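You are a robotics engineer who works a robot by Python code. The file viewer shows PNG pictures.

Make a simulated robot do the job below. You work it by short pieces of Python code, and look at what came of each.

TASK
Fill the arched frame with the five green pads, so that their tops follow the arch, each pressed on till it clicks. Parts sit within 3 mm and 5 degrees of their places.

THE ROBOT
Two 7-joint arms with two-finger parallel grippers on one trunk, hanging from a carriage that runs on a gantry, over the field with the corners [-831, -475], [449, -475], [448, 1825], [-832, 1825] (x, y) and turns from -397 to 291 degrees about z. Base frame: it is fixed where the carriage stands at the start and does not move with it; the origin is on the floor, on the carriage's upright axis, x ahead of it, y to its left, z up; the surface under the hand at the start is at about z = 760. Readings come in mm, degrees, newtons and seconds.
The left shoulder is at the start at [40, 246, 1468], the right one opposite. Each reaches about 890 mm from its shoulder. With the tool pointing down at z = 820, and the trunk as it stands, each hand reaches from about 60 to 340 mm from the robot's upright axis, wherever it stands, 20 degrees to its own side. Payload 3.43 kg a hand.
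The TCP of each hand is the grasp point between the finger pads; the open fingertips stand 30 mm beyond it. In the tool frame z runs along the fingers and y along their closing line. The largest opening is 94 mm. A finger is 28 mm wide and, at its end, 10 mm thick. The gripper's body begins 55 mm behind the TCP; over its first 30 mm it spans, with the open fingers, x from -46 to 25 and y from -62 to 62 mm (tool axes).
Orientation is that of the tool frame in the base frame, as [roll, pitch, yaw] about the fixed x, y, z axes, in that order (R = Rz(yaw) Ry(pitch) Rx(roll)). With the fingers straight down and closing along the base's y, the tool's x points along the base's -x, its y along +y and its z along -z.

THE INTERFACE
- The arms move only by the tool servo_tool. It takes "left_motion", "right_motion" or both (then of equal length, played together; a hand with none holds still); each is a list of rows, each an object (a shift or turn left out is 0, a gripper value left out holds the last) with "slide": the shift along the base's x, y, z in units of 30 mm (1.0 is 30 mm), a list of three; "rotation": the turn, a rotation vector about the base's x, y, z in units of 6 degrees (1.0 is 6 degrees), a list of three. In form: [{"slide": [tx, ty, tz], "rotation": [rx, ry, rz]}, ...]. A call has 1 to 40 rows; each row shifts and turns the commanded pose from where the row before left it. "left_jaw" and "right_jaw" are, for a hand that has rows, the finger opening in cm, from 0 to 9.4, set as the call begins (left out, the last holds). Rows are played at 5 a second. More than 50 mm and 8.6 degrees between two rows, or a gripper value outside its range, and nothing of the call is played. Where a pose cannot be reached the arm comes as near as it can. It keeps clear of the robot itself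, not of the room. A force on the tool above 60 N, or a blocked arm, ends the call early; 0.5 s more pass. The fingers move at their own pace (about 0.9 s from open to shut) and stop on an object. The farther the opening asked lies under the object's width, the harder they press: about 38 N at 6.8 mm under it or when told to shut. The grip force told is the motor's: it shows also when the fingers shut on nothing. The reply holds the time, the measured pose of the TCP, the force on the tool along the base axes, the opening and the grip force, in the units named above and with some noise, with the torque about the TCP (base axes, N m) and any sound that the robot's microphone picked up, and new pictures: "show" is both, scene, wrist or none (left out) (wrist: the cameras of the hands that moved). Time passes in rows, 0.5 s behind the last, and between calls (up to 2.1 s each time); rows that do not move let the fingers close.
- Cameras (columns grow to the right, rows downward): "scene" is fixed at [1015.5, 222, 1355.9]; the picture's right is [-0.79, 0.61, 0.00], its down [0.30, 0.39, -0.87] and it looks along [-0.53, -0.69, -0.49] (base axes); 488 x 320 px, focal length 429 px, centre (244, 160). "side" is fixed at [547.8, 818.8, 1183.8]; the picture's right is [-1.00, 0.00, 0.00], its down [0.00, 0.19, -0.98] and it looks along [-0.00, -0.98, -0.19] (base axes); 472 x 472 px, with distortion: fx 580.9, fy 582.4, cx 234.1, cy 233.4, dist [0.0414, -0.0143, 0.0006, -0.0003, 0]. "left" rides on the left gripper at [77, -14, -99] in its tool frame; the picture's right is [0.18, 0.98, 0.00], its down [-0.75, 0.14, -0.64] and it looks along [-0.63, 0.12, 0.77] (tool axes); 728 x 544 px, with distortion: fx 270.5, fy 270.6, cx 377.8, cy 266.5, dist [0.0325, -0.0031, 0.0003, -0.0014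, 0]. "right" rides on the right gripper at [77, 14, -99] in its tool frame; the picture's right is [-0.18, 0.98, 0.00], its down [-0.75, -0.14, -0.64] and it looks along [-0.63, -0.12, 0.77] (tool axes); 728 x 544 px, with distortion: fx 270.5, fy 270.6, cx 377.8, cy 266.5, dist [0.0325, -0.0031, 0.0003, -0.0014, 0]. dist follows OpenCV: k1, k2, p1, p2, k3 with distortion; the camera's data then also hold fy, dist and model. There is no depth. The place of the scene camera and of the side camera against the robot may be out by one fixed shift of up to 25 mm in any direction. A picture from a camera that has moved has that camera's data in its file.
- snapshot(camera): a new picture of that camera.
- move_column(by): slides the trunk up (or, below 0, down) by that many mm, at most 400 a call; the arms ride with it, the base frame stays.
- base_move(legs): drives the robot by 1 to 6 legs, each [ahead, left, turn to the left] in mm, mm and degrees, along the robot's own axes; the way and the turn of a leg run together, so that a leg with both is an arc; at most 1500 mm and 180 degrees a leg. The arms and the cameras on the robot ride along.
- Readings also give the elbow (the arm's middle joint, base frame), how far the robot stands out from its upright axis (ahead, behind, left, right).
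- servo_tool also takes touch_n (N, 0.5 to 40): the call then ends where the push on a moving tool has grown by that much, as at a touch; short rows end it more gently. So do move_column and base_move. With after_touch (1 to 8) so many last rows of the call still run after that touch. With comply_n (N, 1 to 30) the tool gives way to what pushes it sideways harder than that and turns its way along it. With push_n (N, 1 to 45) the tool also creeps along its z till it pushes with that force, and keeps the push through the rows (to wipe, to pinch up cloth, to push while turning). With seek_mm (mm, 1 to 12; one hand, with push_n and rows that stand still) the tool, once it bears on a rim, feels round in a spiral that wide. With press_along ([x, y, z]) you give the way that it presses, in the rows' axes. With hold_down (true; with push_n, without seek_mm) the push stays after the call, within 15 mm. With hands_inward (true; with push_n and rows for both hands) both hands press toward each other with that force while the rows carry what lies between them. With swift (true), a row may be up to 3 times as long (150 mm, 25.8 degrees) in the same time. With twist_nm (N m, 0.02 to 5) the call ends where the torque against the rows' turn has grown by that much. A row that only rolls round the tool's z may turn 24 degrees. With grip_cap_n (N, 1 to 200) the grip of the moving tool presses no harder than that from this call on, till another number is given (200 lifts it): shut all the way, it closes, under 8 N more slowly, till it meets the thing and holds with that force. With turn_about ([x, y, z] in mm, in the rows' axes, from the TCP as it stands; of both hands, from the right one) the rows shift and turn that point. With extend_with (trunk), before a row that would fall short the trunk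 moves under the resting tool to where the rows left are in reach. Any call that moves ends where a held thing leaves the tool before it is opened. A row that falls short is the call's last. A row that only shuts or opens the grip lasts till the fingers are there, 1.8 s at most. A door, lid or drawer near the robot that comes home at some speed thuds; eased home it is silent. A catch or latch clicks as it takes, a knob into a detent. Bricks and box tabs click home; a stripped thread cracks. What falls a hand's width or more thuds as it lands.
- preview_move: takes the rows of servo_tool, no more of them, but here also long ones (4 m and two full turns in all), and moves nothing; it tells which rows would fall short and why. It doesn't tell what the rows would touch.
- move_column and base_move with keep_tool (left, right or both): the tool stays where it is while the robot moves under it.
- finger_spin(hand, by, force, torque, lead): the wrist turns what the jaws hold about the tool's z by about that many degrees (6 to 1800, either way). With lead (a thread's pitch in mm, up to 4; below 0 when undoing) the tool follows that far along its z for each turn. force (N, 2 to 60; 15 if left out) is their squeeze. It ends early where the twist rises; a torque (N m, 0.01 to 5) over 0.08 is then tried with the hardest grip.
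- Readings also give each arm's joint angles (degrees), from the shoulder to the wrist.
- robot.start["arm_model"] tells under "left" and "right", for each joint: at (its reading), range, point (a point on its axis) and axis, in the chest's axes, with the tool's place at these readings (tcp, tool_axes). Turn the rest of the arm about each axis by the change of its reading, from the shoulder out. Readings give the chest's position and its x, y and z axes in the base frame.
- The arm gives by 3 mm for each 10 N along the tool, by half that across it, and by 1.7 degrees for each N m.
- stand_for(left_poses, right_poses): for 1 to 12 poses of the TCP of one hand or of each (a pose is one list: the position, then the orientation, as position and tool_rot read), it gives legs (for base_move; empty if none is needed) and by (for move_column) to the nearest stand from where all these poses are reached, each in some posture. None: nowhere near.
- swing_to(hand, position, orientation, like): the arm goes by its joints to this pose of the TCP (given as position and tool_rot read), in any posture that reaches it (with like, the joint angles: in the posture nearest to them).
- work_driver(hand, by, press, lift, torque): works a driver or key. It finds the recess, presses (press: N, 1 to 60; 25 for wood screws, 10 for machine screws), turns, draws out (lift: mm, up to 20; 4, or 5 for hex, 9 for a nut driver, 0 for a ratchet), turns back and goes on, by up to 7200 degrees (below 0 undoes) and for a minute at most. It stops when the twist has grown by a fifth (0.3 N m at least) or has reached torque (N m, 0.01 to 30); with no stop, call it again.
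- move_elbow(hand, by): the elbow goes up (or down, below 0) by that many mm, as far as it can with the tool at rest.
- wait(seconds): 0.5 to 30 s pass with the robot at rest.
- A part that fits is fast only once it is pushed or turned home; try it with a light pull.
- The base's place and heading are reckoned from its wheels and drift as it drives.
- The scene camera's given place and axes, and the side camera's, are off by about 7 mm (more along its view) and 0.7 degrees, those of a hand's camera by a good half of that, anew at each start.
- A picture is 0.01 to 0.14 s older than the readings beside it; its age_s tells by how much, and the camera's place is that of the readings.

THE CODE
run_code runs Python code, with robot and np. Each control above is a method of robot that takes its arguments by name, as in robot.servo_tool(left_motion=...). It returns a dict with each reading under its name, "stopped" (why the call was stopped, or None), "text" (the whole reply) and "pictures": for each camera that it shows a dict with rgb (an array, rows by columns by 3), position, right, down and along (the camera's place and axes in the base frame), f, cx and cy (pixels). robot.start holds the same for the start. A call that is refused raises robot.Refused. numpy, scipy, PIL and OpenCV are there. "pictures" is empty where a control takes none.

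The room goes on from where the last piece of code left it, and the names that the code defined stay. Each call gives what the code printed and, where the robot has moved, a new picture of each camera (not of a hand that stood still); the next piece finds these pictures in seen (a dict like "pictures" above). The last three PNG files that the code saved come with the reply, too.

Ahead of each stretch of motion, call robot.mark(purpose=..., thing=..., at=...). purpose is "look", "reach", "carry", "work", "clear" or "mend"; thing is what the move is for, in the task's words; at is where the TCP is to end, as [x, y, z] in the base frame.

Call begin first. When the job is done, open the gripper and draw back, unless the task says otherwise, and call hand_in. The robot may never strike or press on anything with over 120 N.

Request:
begin()

```text
The code runs in /workdir/runs/start0.
time: 0.0
left_position: [387.7, -57.4, 1034.3]
left_tool_rot: [179.9, 0.0, -180.0]
left_ft_force: [0.4, 0.8, -1.1]
left_moment: [0.0, -0.05, 0.02]
left_opening: 94.1
left_gripper_force: 0.1
left_joint angles: [9.8, -9.0, -39.8, 94.2, -1.6, -107.5, 42.2]
left_elbow: [119.2, 175.3, 1144.4]
right_position: [401.5, -473.9, 1083.9]
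right_tool_rot: [-179.9, 0.0, -180.0]
right_ft_force: [0.5, -0.4, 0.0]
right_moment: [0.01, -0.04, 0.02]
right_opening: 93.9
right_gripper_force: 0.1
right_joint angles: [40.7, 72.9, -50.2, 97.9, -83.6, -13.9, 109.3]
right_elbow: [133.8, -562.0, 1386.0]
trunk travel left (down, up): [-621.0, 160.0]
robot x, y, heading: [-1.2, -4.2, 0.1]
stands out: [460.0, 94.0, 312.0, 635.0]
chest position: [-0.1, 0.0, 1468.3]
chest axes: [[1.0, 0.0, 0.0], [0.0, 1.0, 0.0], [0.0, 0.0, 1.0]]
at 0 s; pictures: scene, right, left, side
```

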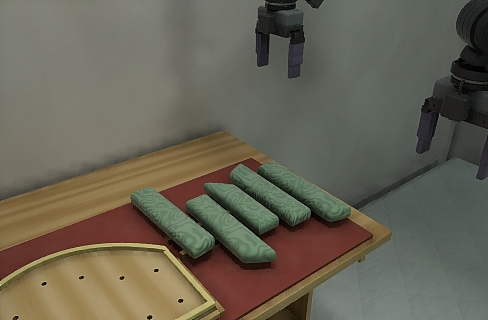

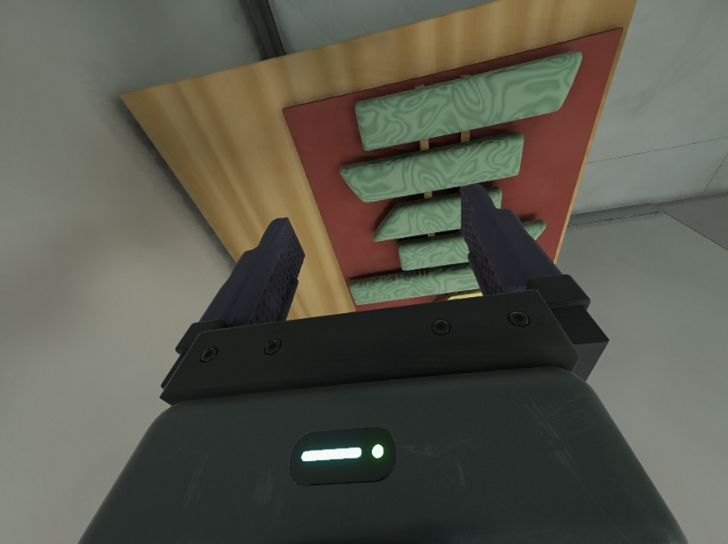

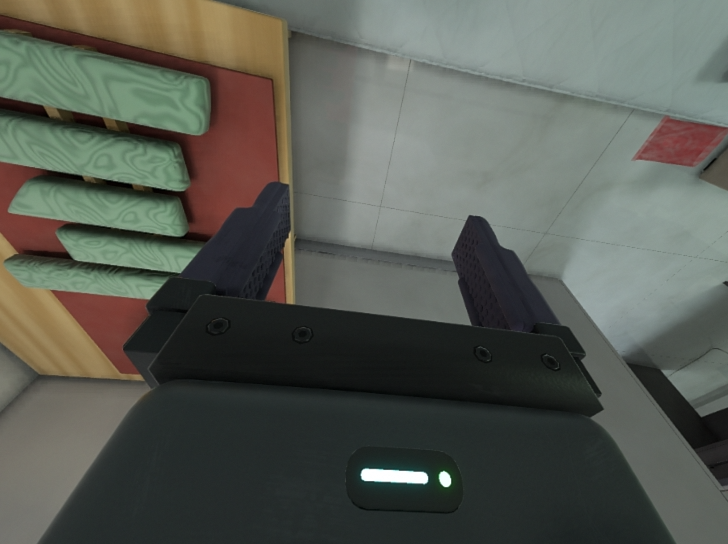

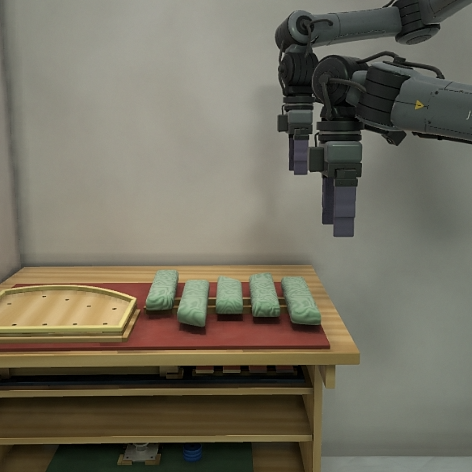

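```python
import cv2, numpy as np
from PIL import Image
S=robot.start
print(S.keys())
for k,p in S['pictures'].items():
    print(k,{a:(b if a!='rgb' else b.shape) for a,b in p.items()})
print(S['arm_model'])
def up(rgb,name,box=None,s=3):
    im=Image.fromarray(rgb)
    if box: im=im.crop(box)
    im=im.resize((int(im.width*s),int(im.height*s)),Image.BICUBIC); im.save(name)
up(S['pictures']['scene']['rgb'],'a.png',(0,120,420,320),4)
up(S['pictures']['side']['rgb'],'b.png',(0,240,380,380),4)
up(S['pictures']['right']['rgb'],'c.png',(270,10,650,330),4)
```

```text
dict_keys(['stopped', 'text', 'time', 'left_position', 'left_tool_rot', 'left_ft_force', 'left_moment', 'left_opening', 'left_gripper_force', 'left_joint angles', 'left_elbow', 'right_position', 'right_tool_rot', 'right_ft_force', 'right_moment', 'right_opening', 'right_gripper_force', 'right_joint angles', 'right_elbow', 'trunk travel left (down, up)', 'robot x, y, heading', 'stands out', 'chest position', 'chest axes', 'pictures', 'arm_model'])
scene {'position': array([1015.5,  222. , 1355.9]), 'right': array([-0.7926,  0.6097,  0.    ]), 'down': array([ 0.3016,  0.3921, -0.8691]), 'along': array([-0.5299, -0.6888, -0.4947]), 'f': 428.8, 'cx': 244.0, 'cy': 160.0, 'age_s': 0.082, 'rgb': (320, 488, 3)}
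right {'position': array([ 324.5, -459. , 1184. ]), 'right': array([ 0.1836,  0.983 , -0.0013]), 'down': array([ 0.7538, -0.1399,  0.6421]), 'along': array([ 0.6309, -0.1189, -0.7666]), 'f': 270.5, 'cx': 377.8, 'cy': 266.5, 'fy': 270.6, 'dist': array([ 0.0325, -0.0031,  0.0003, -0.0014,  0.    ]), 'model': 'radial', 'age_s': 0.036, 'rgb': (544, 728, 3)}
left {'position': array([ 310.3,  -72.5, 1134.4]), 'right': array([-1.842e-01,  9.829e-01,  6.000e-04]), 'down': array([0.7532, 0.1407, 0.6426]), 'along': array([ 0.6315,  0.1188, -0.7662]), 'f': 270.5, 'cx': 377.8, 'cy': 266.5, 'fy': 270.6, 'dist': array([ 0.0325, -0.0031,  0.0003, -0.0014,  0.    ]), 'model': 'radial', 'age_s': 0.037, 'rgb': (544, 728, 3)}
side {'position': array([ 547.8,  818.8, 1183.8]), 'right': array([-1.    ,  0.0025,  0.    ]), 'down': array([ 5.000e-04,  1.914e-01, -9.815e-01]), 'along': array([-0.0025, -0.9815, -0.1914]), 'f': 580.9, 'cx': 234.1, 'cy': 233.4, 'fy': 582.4, 'dist': array([ 0.0414, -0.0143,  0.0006, -0.0003,  0.    ]), 'model': 'radial', 'age_s': 0.104, 'rgb': (472, 472, 3)}
{'left': {'at': [9.83, -8.97, -39.84, 94.21, -1.64, -107.49, 42.23], 'range': [[-66.0, 170.0], [-23.0, 147.0], [-147.0, 147.0], [2.0, 144.0], [-84.0, 84.0], [-115.0, 115.0], [-172.0, 172.0]], 'point': [[40.0, 173.2, 0.0], [40.0, 246.2, 0.0], [57.1, 230.3, -98.9], [120.3, 173.6, -322.5], [332.5, -8.2, -267.3], [387.7, -58.3, -243.8], [387.7, -58.3, -298.8]], 'axis': [[0.0, -1.0, 0.0], [0.9853, 0.0, 0.1708], [-0.1687, 0.156, 0.9733], [-0.6517, -0.7584, 0.0086], [-0.2225, 0.202, 0.9538], [-0.6722, -0.7404, 0.0], [0.0, 0.0, 1.0]], 'slides': [False, False, False, False, False, False, False], 'tcp': [387.7, -58.3, -433.8], 'tool_axes': [[-1.0, 0.0, 0.0], [0.0, 1.0, 0.0], [0.0, 0.0, -1.0]]}, 'right': {'at': [40.71, 72.94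, -50.22, 97.9, -83.65, -13.91, 109.34], 'range': [[-66.0, 170.0], [-23.0, 147.0], [-147.0, 147.0], [2.0, 144.0], [-84.0, 84.0], [-115.0, 115.0], [-172.0, 172.0]], 'point': [[40.0, -173.2, 0.0], [40.0, -246.2, 0.0], [59.4, -343.3, -22.6], [135.0, -563.0, -79.7], [407.9, -491.3, -117.7], [401.7, -473.6, -193.6], [401.7, -473.7, -248.6]], 'axis': [[0.0, -1.0, 0.0], [-0.7581, 0.0, -0.6522], [0.1913, -0.956, -0.2224], [0.1837, -0.1877, 0.9649], [0.322, -0.916, -0.2395], [0.9434, 0.3317, -0.0004], [-0.0001, -0.0011, -1.0]], 'slides': [False, False, False, False, False, False, False], 'tcp': [401.7, -473.8, -383.6], 'tool_axes': [[-1.0, -0.0006, 0.0001], [-0.0006, 1.0, -0.0011], [-0.0001, -0.0011, -1.0]]}}
at 0 s; pictures: a.png, b.png, c.png
```

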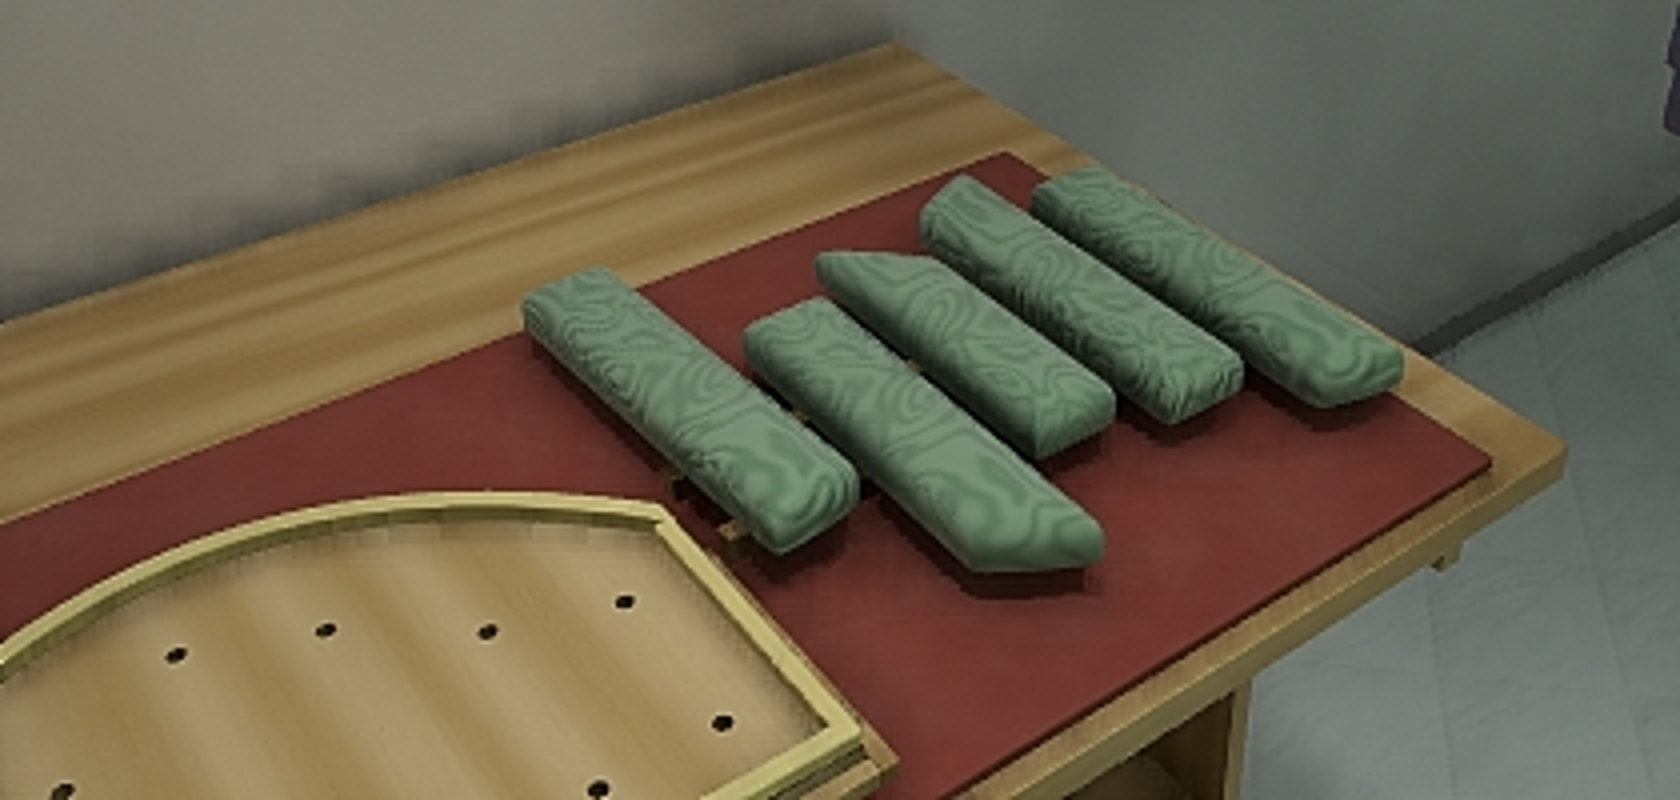

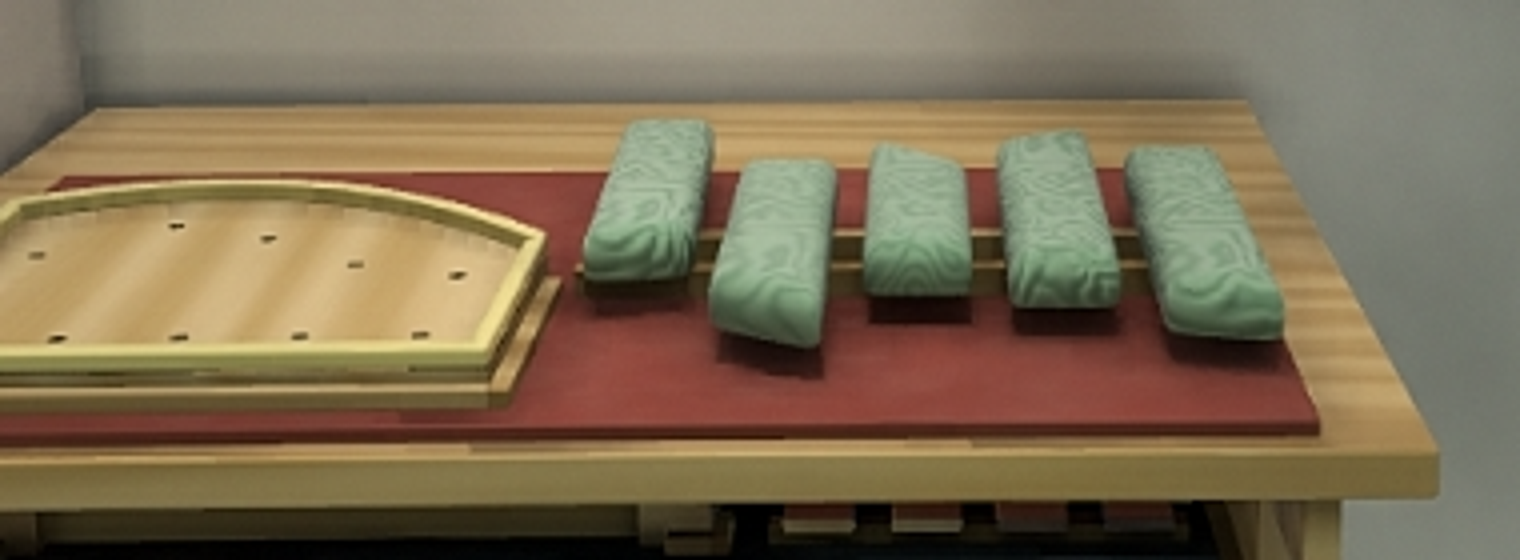

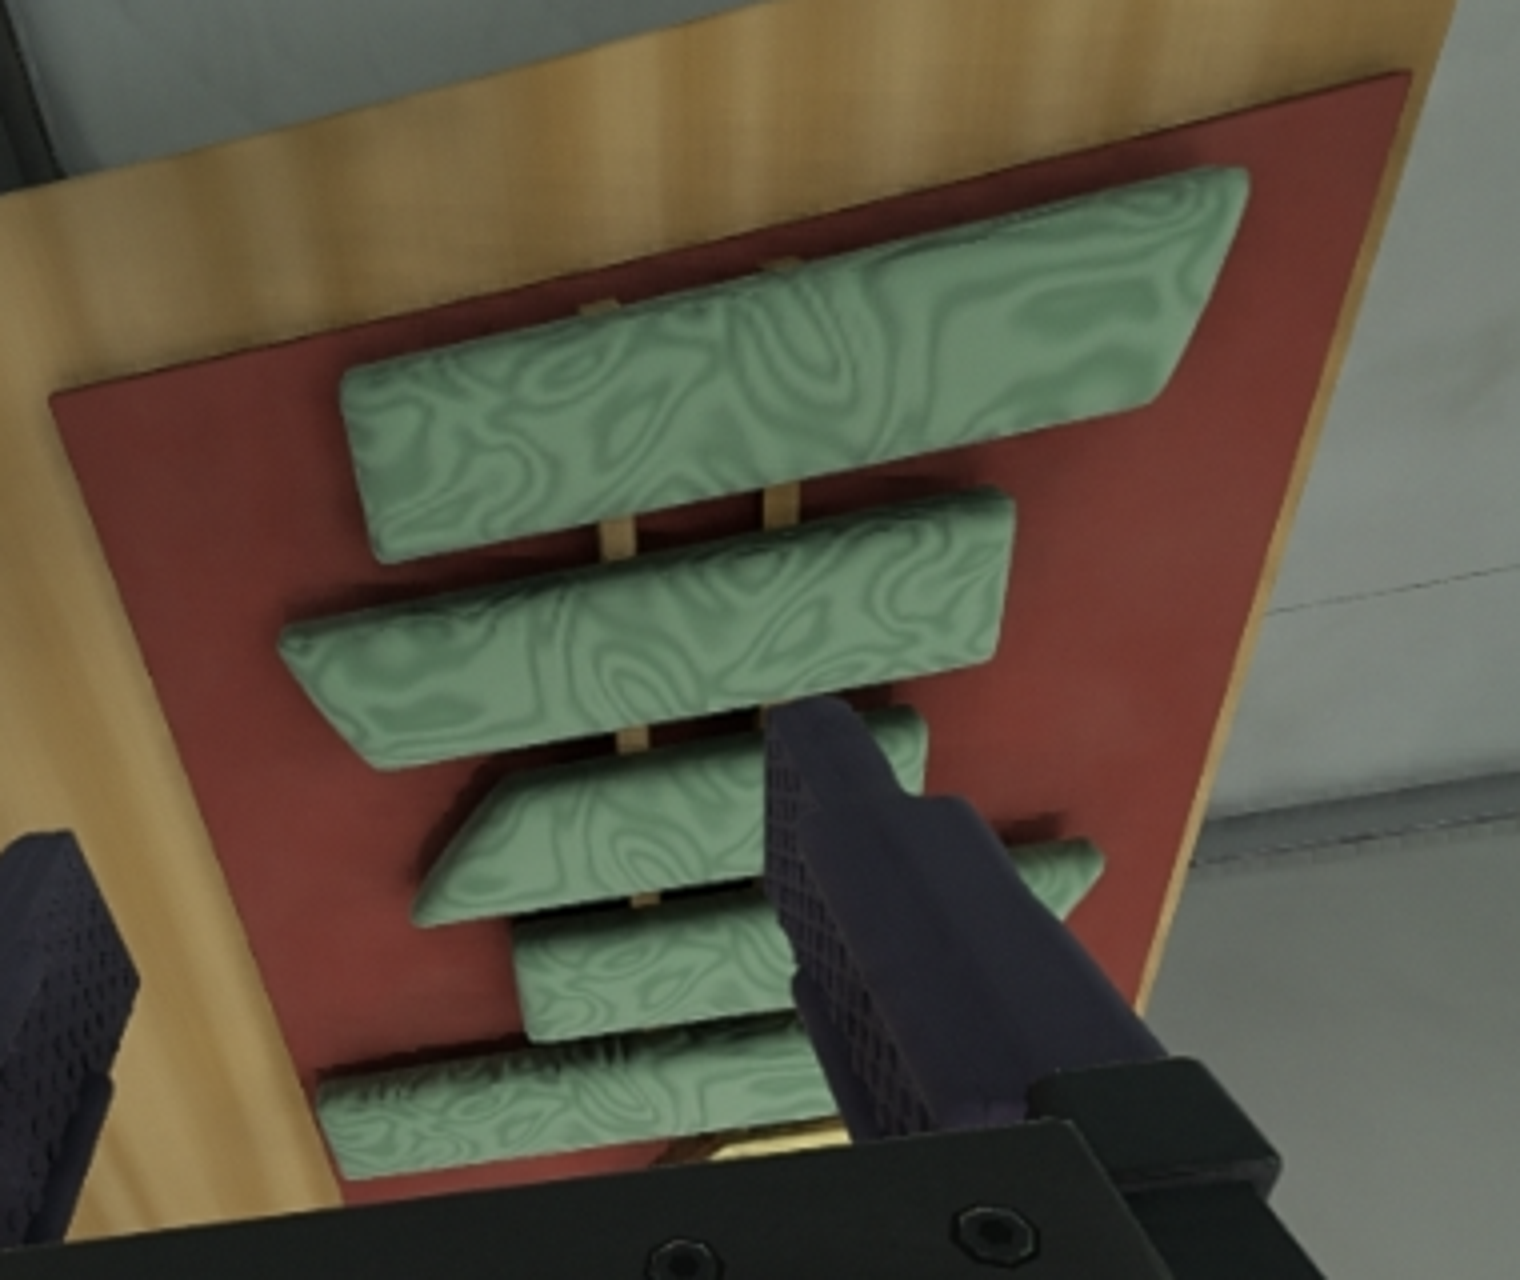

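```python
def K(p): return np.array([[p['f'],0,p['cx']],[0,p.get('fy',p['f']),p['cy']],[0,0,1.]])
def Rm(p): return np.array([p['right'],p['down'],p['along']],float)
def D(p): return np.array(p.get('dist',np.zeros(5)),float)
def proj(p,X):
    X=np.asarray(X,float); sh=X.shape[:-1]
    c=(X.reshape(-1,3)-p['position'])@Rm(p).T
    x=c[:,0]/c[:,2]; y=c[:,1]/c[:,2]; k1,k2,p1,p2,k3=D(p); r2=x*x+y*y
    g=1+k1*r2+k2*r2*r2+k3*r2**3
    xd=x*g+2*p1*x*y+p2*(r2+2*x*x); yd=y*g+p1*(r2+2*y*y)+2*p2*x*y
    uv=np.stack([p['f']*xd+p['cx'],p.get('fy',p['f'])*yd+p['cy']],1)
    uv[(c[:,2]<=1)|(r2>6)]=-1e4
    return uv.reshape(*sh,2)
def ray(p,uv):
    uv=np.asarray(uv,float).reshape(-1,1,2)
    n=cv2.undistortPointsIter(uv,K(p),D(p),None,None,(cv2.TERM_CRITERIA_COUNT|cv2.TERM_CRITERIA_EPS,50,1e-9)).reshape(-1,2)
    d=np.c_[n,np.ones(len(n))]@Rm(p)
    return d/np.linalg.norm(d,axis=1,keepdims=True)
def onz(p,uv,z):
    d=ray(p,uv); t=(z-p['position'][2])/d[:,2]
    return p['position']+d*t[:,None]
def tri(obs):
    A=np.zeros((3,3));b=np.zeros(3)
    for p,uv in obs:
        d=ray(p,uv)[0];M=np.eye(3)-np.outer(d,d);A+=M;b+=M@p['position']
    X=np.linalg.solve(A,b)
    return X,[np.round(proj(p,X)-uv,1) for p,uv in obs]
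def ortho(p,z,x0,x1,y0,y1,s=2,grid=50,name=None):
    xs=np.arange(x0,x1,1/s);ys=np.arange(y1,y0,-1/s)
    X,Y=np.meshgrid(xs,ys);uv=proj(p,np.stack([X,Y,np.full_like(X,z)],-1)).astype(np.float32)
    im=cv2.remap(p['rgb'],uv[...,0],uv[...,1],cv2.INTER_CUBIC)
    if grid:
        ov=im.copy()
        for x in range(int(np.ceil(x0/grid)*grid),int(x1),grid):
            cv2.line(ov,(int((x-x0)*s),0),(int((x-x0)*s),im.shape[0]),(255,255,255),1)
        for y in range(int(np.ceil(y0/grid)*grid),int(y1),grid):
            cv2.line(ov,(0,int((y1-y)*s)),(im.shape[1],int((y1-y)*s)),(255,255,255),1)
        im=cv2.addWeighted(im,.7,ov,.3,0)
        for x in range(int(np.ceil(x0/grid)*grid),int(x1),grid):
            cv2.putText(im,str(x),(int((x-x0)*s)+2,12),0,.4,(255,255,0),1)
        for y in range(int(np.ceil(y0/grid)*grid),int(y1),grid):
            cv2.putText(im,str(y),(2,int((y1-y)*s)-2),0,.4,(255,255,0),1)
    if name: Image.fromarray(im).save(name)
    return im
def snap(cam,n=4):
    ps=[]
    for i in range(n):
        r=robot.snapshot(camera=cam); ps.append(r['pictures'][cam])
    p=dict(ps[-1]); p['rgb']=np.mean([q['rgb'] for q in ps],0).round().astype(np.uint8)
    for k in ('position','right','down','along'): p[k]=np.mean([q[k] for q in ps],0)
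    p['r']={k:v for k,v in r.items() if k!='pictures'}
    return p
P0={c:snap(c,3) for c in ('scene','side','left','right')}
print(P0['right']['r'])
ortho(P0['scene'],775,300,1100,-650,-100,2,name='a.png')
ortho(P0['right'],795,300,800,-650,-100,2,name='b.png')
ortho(P0['left'],795,300,800,-650,-100,2,name='c.png')
```

```text
{'stopped': None, 'text': 'taken', 'taken': ''}
at 0 s; pictures: a.png, b.png, c.png
```

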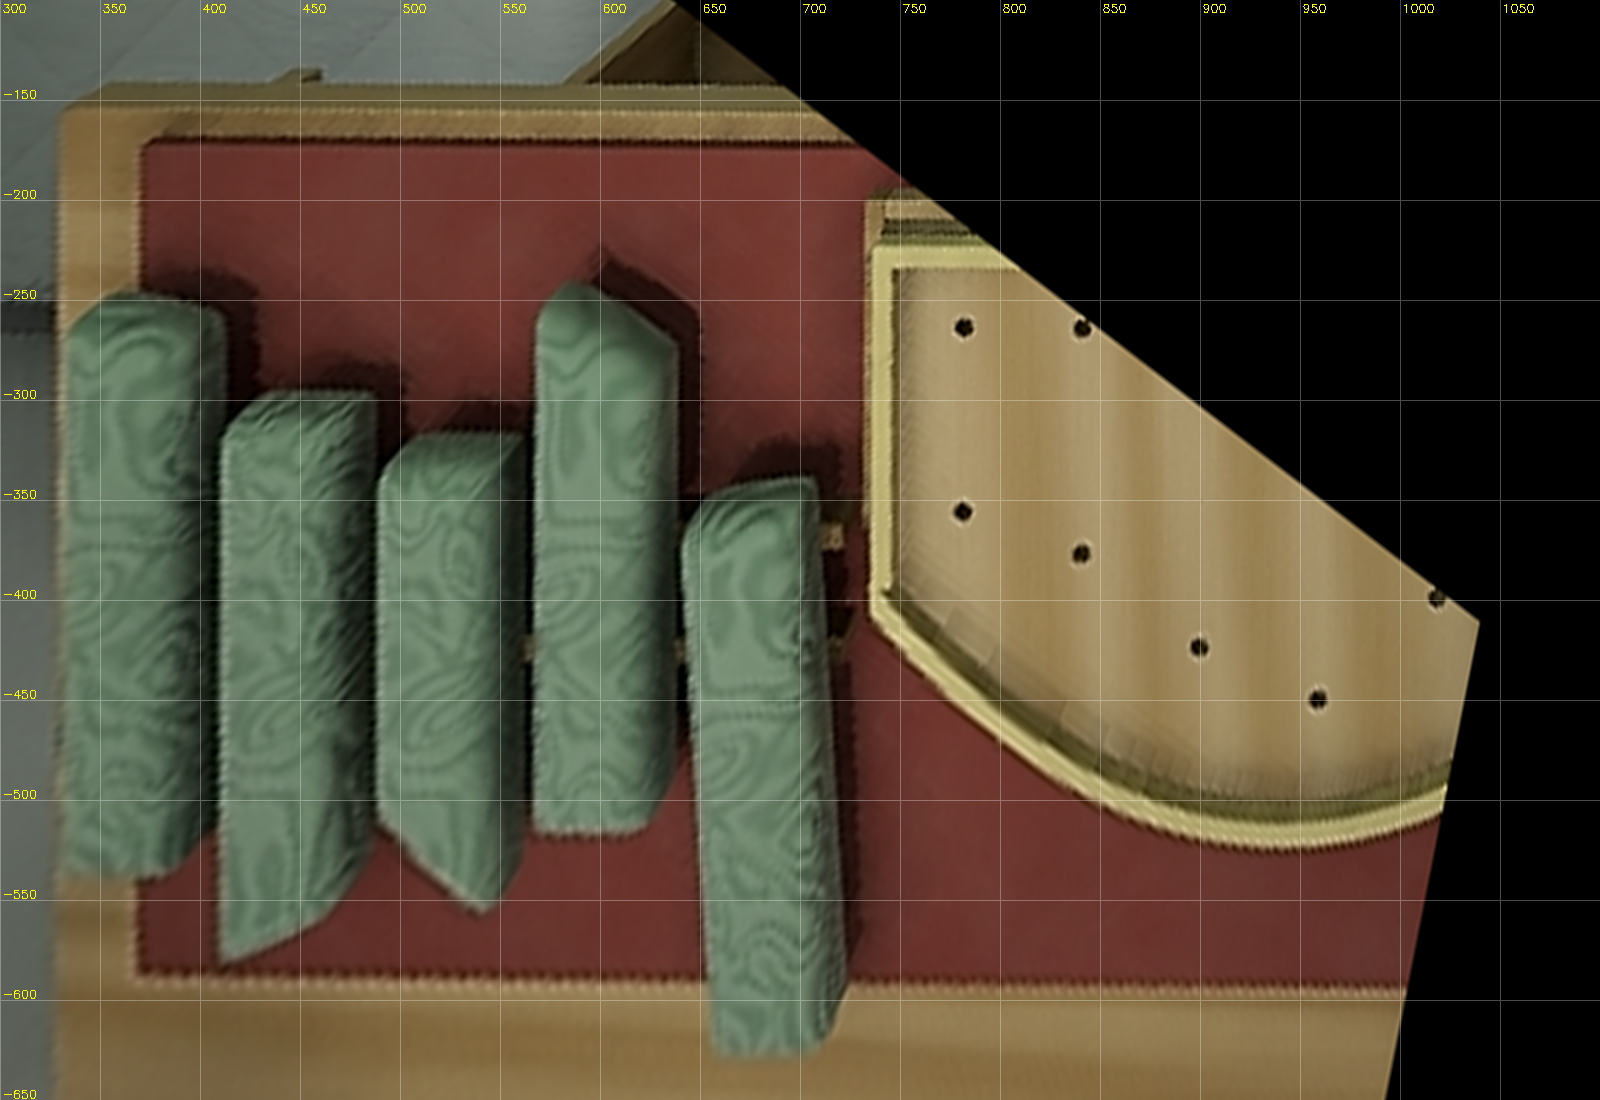

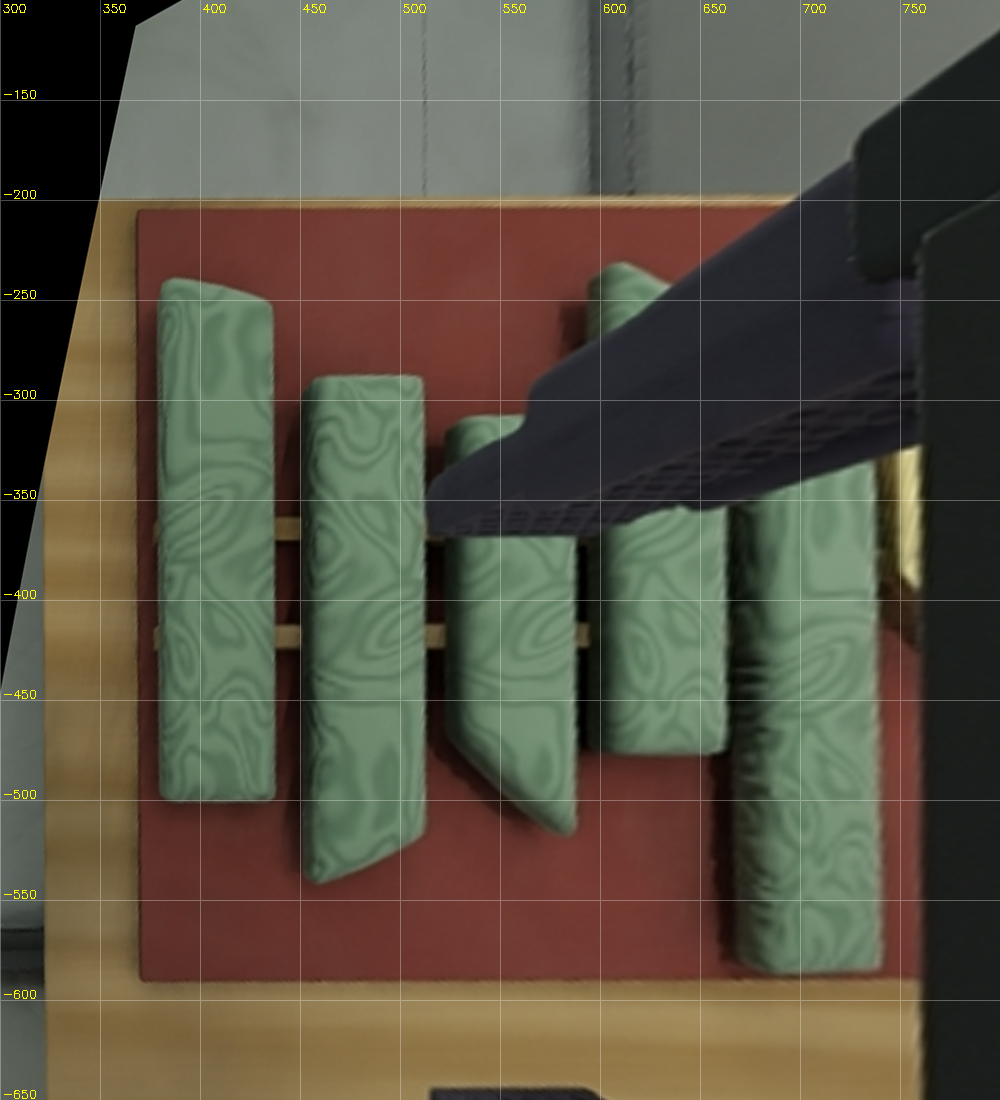

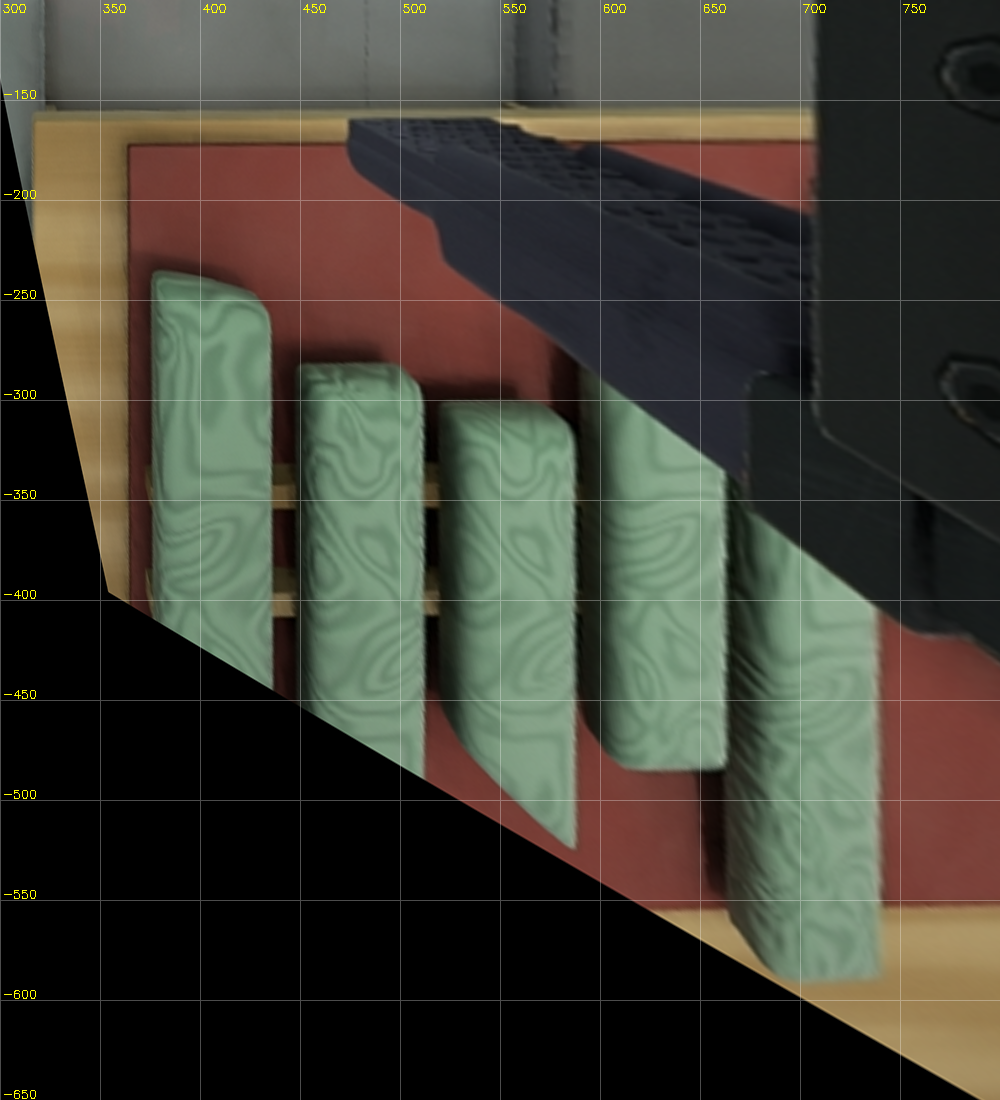

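```python
up(P0['left']['rgb'],'a.png',(0,10,300,310),5)
up(P0['side']['rgb'],'b.png',(130,260,340,345),8)
up(P0['side']['rgb'],'c.png',(0,270,160,350),10)
print('table back corner',onz(P0['right'],[(121,96)],760),onz(P0['scene'],[(223,130.5),(391,231)],760),onz(P0['side'],[(24,267),(312,265),(360,353)],760))
for X in [(-74,-351,880),(0,-450,880),(100,-550,880),(-150,-250,900)]:
    print(X,proj(P0['scene'],X),proj(P0['side'],X))
```

```text
table back corner [[ 326.24558479 -800.99321685  760.        ]] [[ 314.20151663 -799.6477153   760.        ]
 [ 314.08710054 -165.11888969  760.        ]] [[1159.07501997 -843.6915163   760.        ]
 [ 311.34883601 -863.23527538  760.        ]
 [ 311.82290413 -198.96974388  760.        ]]
(-74, -351, 880) [426.60195953 110.4015325 ] [534.6009619  269.50775117]
(0, -450, 880) [381.04750983 105.84182362] [478.14158101 258.19893989]
(100, -550, 880) [331.29260198 103.43021694] [418.82025685 248.42639368]
(-150, -250, 900) [477.44015051 108.48020138] [604.53740343 272.88768243]
at 0 s; pictures: a.png, b.png, c.png
```

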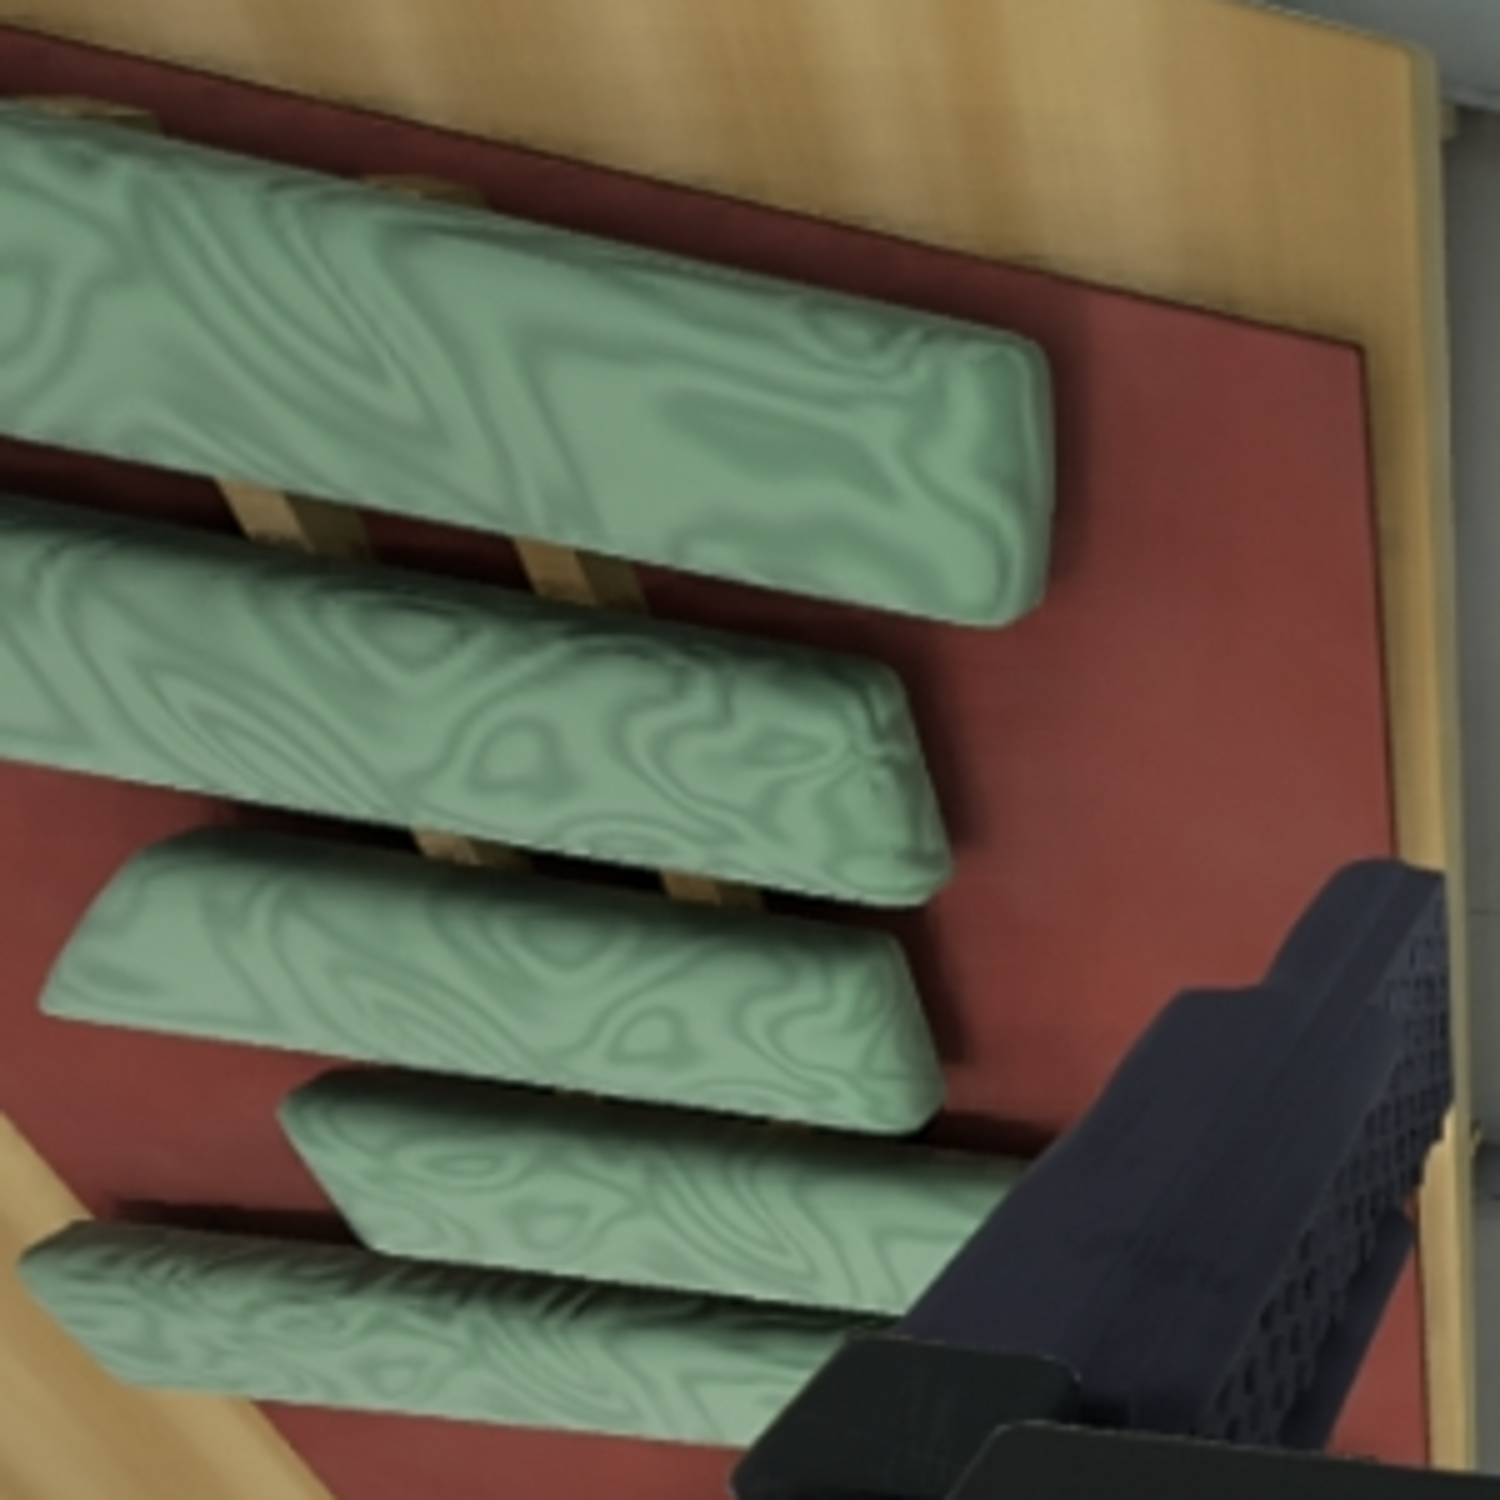

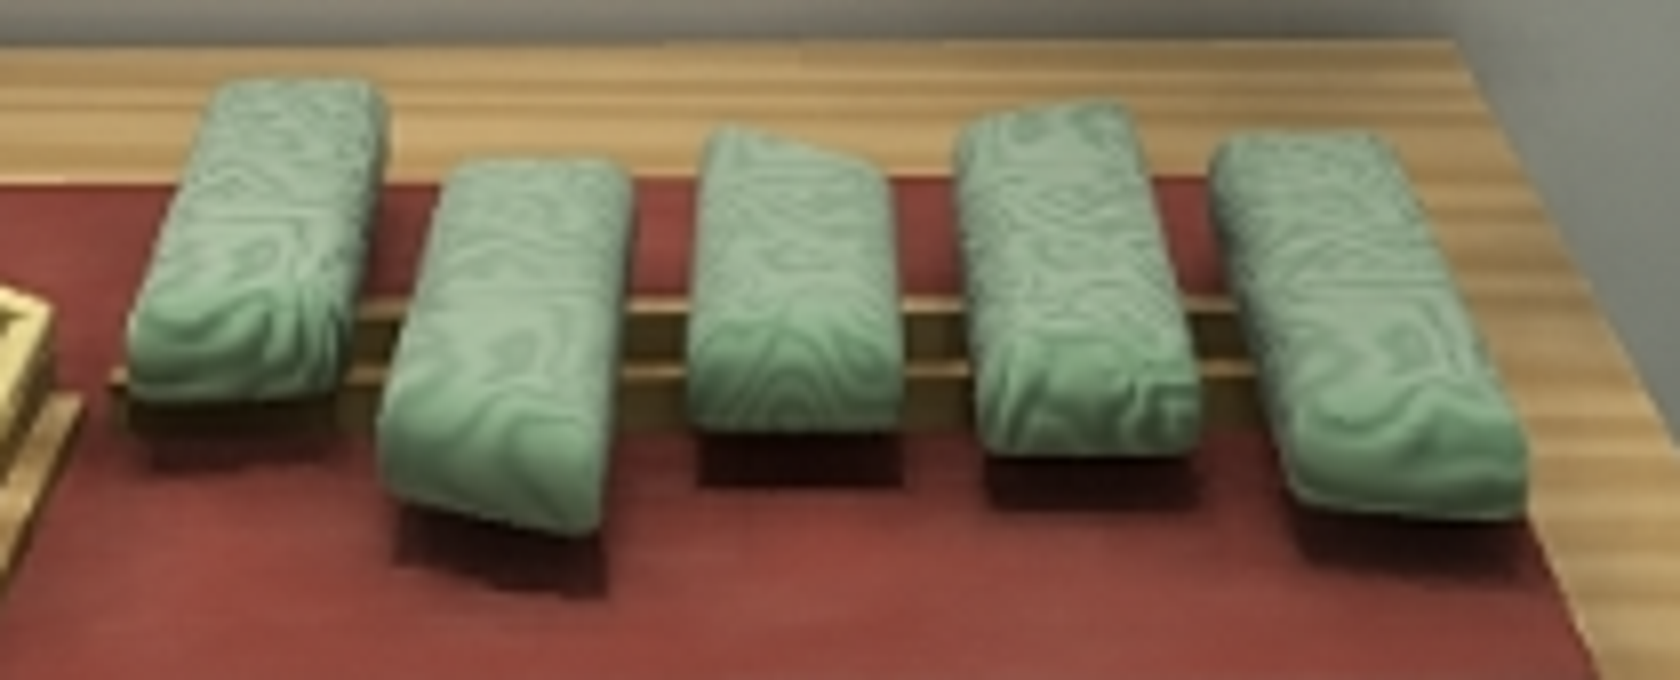

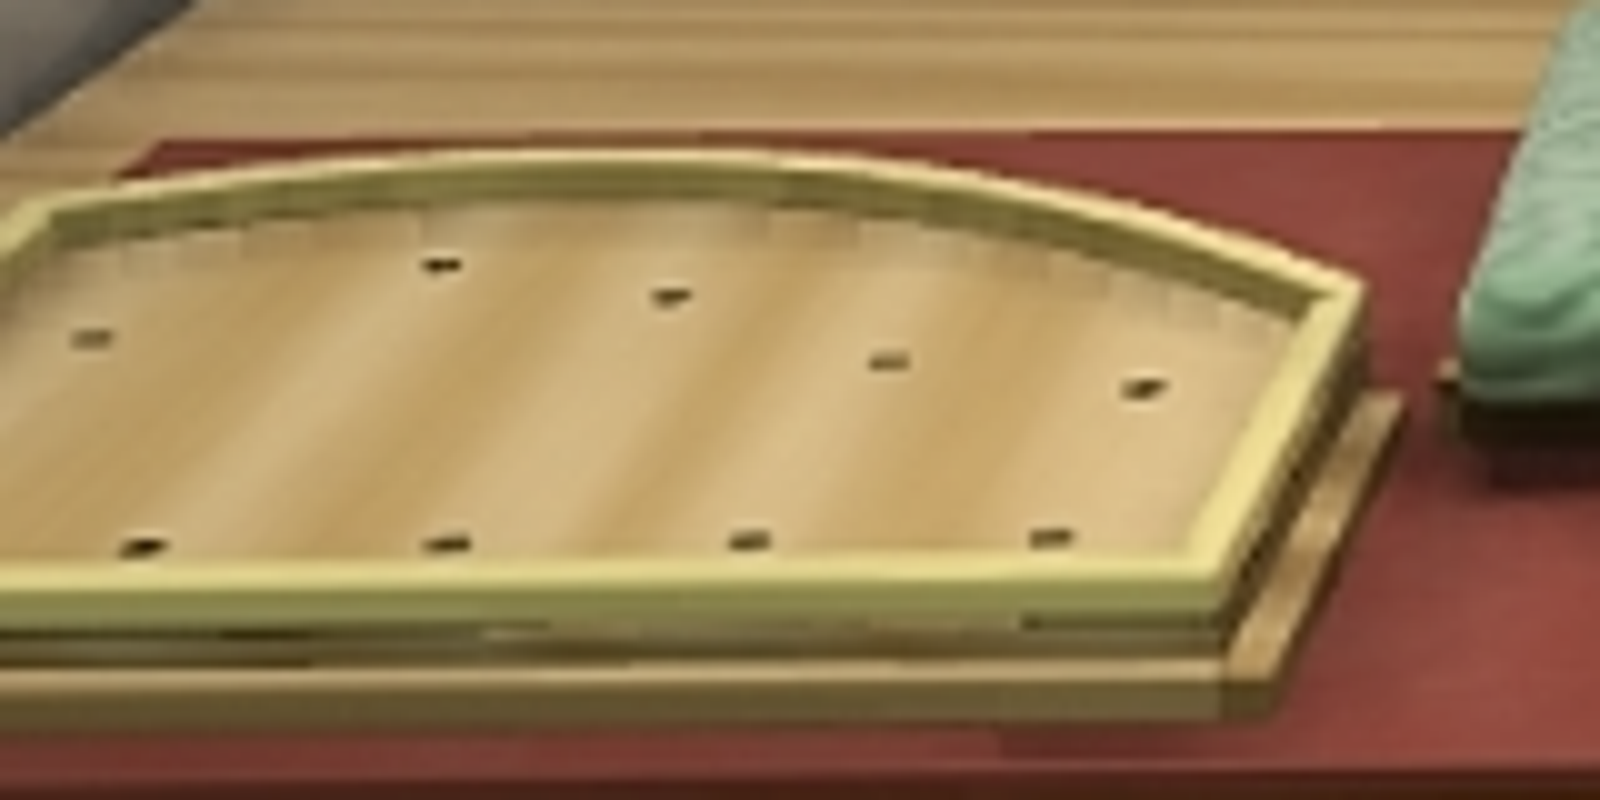

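```python
from scipy.spatial.transform import Rotation as Rot
from scipy.optimize import least_squares
print('mat corner',tri([(P0['right'],(622.3,27.8)),(P0['left'],(272.0,79.3))]))
print('mat corner scene',proj(P0['scene'],tri([(P0['right'],(622.3,27.8)),(P0['left'],(272.0,79.3))])[0]),(1492/4-.5,120+461/4-.5))
AM=S['arm_model']
def fk(q,h='left'):
    m=AM[h];T=np.eye(4);pts=[]
    for i in range(7):
        a=np.array(m['axis'][i]);p=np.array(m['point'][i]);pts.append(T[:3,:3]@p+T[:3,3])
        R=Rot.from_rotvec(a/np.linalg.norm(a)*np.radians(q[i]-m['at'][i])).as_matrix()
        Ti=np.eye(4);Ti[:3,:3]=R;Ti[:3,3]=p-R@p;T=T@Ti
    return T[:3,:3]@np.array(m['tcp'])+T[:3,3],T[:3,:3]@np.array(m['tool_axes']).T,pts
def rpy(o): return Rot.from_euler('xyz',o,degrees=True).as_matrix()
def ik(pos,R,q0,stand,h='left'):
    bx,by,hd,cz=stand;Rb=rpy([0,0,hd]);pc=Rb.T@(np.array(pos)-[bx,by,cz]);Rc=Rb.T@R
    rg=np.array(AM[h]['range']);rg[6]=[-400,400]
    def f(q):
        p,Rr,_=fk(q,h);return np.r_[p-pc,300*Rot.from_matrix(Rr@Rc.T).as_rotvec(),0.01*(q-q0)]
    s=least_squares(f,np.clip(q0,rg[:,0]+.1,rg[:,1]-.1),bounds=(rg[:,0],rg[:,1]))
    return s.x,np.linalg.norm(s.fun[:6]),Rb@fk(s.x,h)[2][3]+[bx,by,cz]
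np.set_printoptions(precision=1,suppress=True,linewidth=150)
for stand in [(400,30,-90,1320),(430,-60,-60,1320),(420,-130,-45,1320),(430,-200,-30,1320)]:
    print(stand);q=np.array(AM['left']['at'])
    for pos in [(408,-370,920),(408,-370,810),(560,-400,810),(710,-450,810),(790,-310,810),(900,-340,810),(1020,-340,810),(1020,-340,880)]:
        q,e,el=ik(pos,rpy([180,0,90]),q,stand);print(pos,q,round(e,1),el)
```

```text
mat corner (array([ 371.36366853, -182.4016984 ,  760.01479264]), [array([ 0.4, -2. ]), array([0.1, 1.8])])
mat corner scene [367.7548064 237.3747404] (372.5, 234.75)
(400, 30, -90, 1320)
(408, -370, 920) [   7.8   -6.2  -32.   104.1   -2.7 -114.    34.9] 0.0 [593.3 -81.7 991.7]
(408, -370, 810) [  5.3  -3.8 -32.6  90.5  -2.6 -97.   35.3] 0.0 [607.2 -67.3 987. ]
(560, -400, 810) [  0.9  -1.3 -10.   96.7  -8.  -97.9  18. ] 0.0 [633.3 -45.9 982. ]
(710, -450, 810) [  9.1   0.3  11.8  87.5 -13.4 -96.6   1.7] 0.0 [654.5 -93.5 990.3]
(790, -310, 810) [ -7.1  -7.5  31.6 107.8 -18.3 -98.2 -14.2] 0.0 [618.5   5.4 981.3]
(900, -340, 810) [  4.9   1.1  43.2  92.9 -19.7 -97.7 -23.7] 0.0 [673.9 -61.5 984.9]
(1020, -340, 810) [ 12.8  14.3  51.3  74.2 -21.3 -93.5 -31.4] 0.0 [ 753.5 -100.5 1010.1]
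(1020, -340, 880) [  15.9   12.8   53.8   84.3  -21.9 -104.9  -33.5] 0.0 [ 745.9 -116.6 1012.7]
(430, -60, -60, 1320)
(408, -370, 920) [   5.7  -15.9  -58.4   95.3   -8.9 -112.    37.9] 0.0 [ 584.8  -72.3 1004.7]
(408, -370, 810) [  6.2 -12.4 -60.   81.4  -8.2 -95.2  38.9] 0.0 [602.8 -64.9 998.5]
(560, -400, 810) [  5.3  -6.6 -39.4  88.3 -14.4 -96.8  24.1] 0.0 [640.1 -48.5 989.4]
(710, -450, 810) [ 14.2  -6.8 -19.1  78.9 -19.7 -94.8   9.8] 0.0 [ 675.1  -92.7 1002.3]
(790, -310, 810) [ -4.9  -3.7  -1.  102.6 -25.8 -98.7  -3.8] 0.0 [645.1  15.1 980.6]
(900, -340, 810) [  8.9  -1.7  10.1  87.9 -27.  -97.1 -12.9] 0.0 [700.5 -45.4 990. ]
(1020, -340, 810) [ 21.6   6.2  17.8  69.5 -28.  -92.2 -20.8] 0.0 [ 778.8  -79.7 1018.9]
(1020, -340, 880) [  23.3    2.3   22.5   79.9  -28.8 -104.1  -23.6] 0.0 [ 765.5  -97.4 1021. ]
(420, -130, -45, 1320)
(408, -370, 920) [  -0.6  -12.4  -69.   102.   -12.5 -113.8   35.9] 0.0 [556.1 -61.2 995.3]
(408, -370, 810) [  1.4  -8.3 -70.8  88.3 -11.7 -96.7  37.6] 0.0 [580.3 -52.6 989.4]
(560, -400, 810) [  1.6  -5.2 -48.4  92.3 -17.6 -97.5  21.1] 0.0 [605.4 -43.4 985.4]
(710, -450, 810) [ 11.8  -8.8 -28.2  80.3 -22.4 -95.2   6.7] 0.0 [ 642.8  -98.4 1000.2]
(790, -310, 810) [ -4.4  -3.7  -8.4 101.6 -28.9 -98.8  -8.3] 0.0 [607.4  -6.2 980.9]
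(900, -340, 810) [ 11.   -3.1   0.7  84.8 -29.3 -96.6 -16. ] 0.0 [676.9 -64.2 993.9]
(1020, -340, 810) [ 26.6   3.3   6.4  63.1 -28.7 -89.9 -23.4] 0.0 [ 765.3  -94.7 1031.8]
(1020, -340, 880) [  27.1   -0.8   11.9   74.1  -29.9 -102.2  -25.9] 0.0 [ 752.  -111.2 1032.3]
(430, -200, -30, 1320)
(408, -370, 920) [  -1.9   -5.9  -83.9  109.3   -5.8 -115.    29.2] 0.0 [548.6 -59.8 986.3]
(408, -370, 810) [ -0.6  -2.1 -84.7  95.7  -5.6 -97.7  30.2] 0.0 [565.8 -44.3 982.6]
(560, -400, 810) [ -1.2  -1.  -60.6  97.6 -11.  -98.   11.5] 0.0 [578.5 -39.4 981.5]
(710, -450, 810) [  7.8  -8.8 -40.   84.1 -15.8 -96.   -3.5] 0.0 [ 611.7 -103.4  994.7]
(790, -310, 810) [ -5.2  -1.5 -19.1 102.4 -21.7 -98.5 -19.5] 0.0 [576.9 -22.7 980.4]
(900, -340, 810) [ 10.8  -4.5 -10.8  84.3 -22.2 -96.2 -26.4] 0.0 [652.3 -81.5 994.5]
(1020, -340, 810) [ 28.6  -1.9  -4.4  60.3 -21.8 -88.9 -33.4] 0.0 [ 745.  -113.6 1037.9]
(1020, -340, 880) [  28.3   -4.8   -0.2   71.6  -22.9 -100.7  -35. ] 0.0 [ 735.6 -125.3 1037.5]
at 0 s; pictures: none, as the robot has not moved
```

```python
th=np.radians(-75);d=np.array([351,-26.]);c,s=np.cos(-th/2),np.sin(-th/2)
v=np.array([[c,-s],[s,c]])@d/(np.sin(th/2)/(th/2));print(v)
robot.mark(purpose="reach",thing="green pad",at=[400,-419,1034])
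r=robot.base_move(legs=[[float(v[0]),float(v[1]),-75.]])
print(r['text']);last=r
V={};V['a0']=snap('left');V['a0']['st']={k:v for k,v in r.items() if k!='pictures'}
```

```text
[316.4 207.6]
time: 4.6
left_position: [395.8, -409.4, 1035.2]
left_tool_rot: [179.9, 0.1, 105.7]
left_ft_force: [0.7, -0.4, -0.5]
left_moment: [-0.02, -0.01, -0.01]
left_opening: 94.1
left_gripper_force: 0.0
left_joint angles: [13.8, -5.7, -48.4, 93.4, 21.5, -108.1, 27.7]
left_elbow: [567.1, -107.2, 1147.3]
right_position: [-1.1, -537.4, 1084.2]
right_tool_rot: [-179.9, 0.0, 105.7]
right_ft_force: [-0.3, 0.4, 0.5]
right_moment: [0.01, -0.01, 0.0]
right_opening: 93.9
right_gripper_force: 0.0
right_joint angles: [40.7, 73.0, -50.2, 97.9, -83.6, -13.9, 109.3]
right_elbow: [-157.1, -305.1, 1385.5]
trunk travel left (down, up): [-622.0, 159.0]
robot x, y, heading: [344.9, -21.0, -74.1]
stands out: [459.0, 94.0, 310.0, 635.0]
chest position: [347.2, -21.6, 1468.7]
chest axes: [[0.2709, -0.9626, -0.0002], [0.9626, 0.2709, 0.0], [0.0001, -0.0002, 1.0]]
cut short: leg 1
at 5 s; pictures: scene, right, left, side
```

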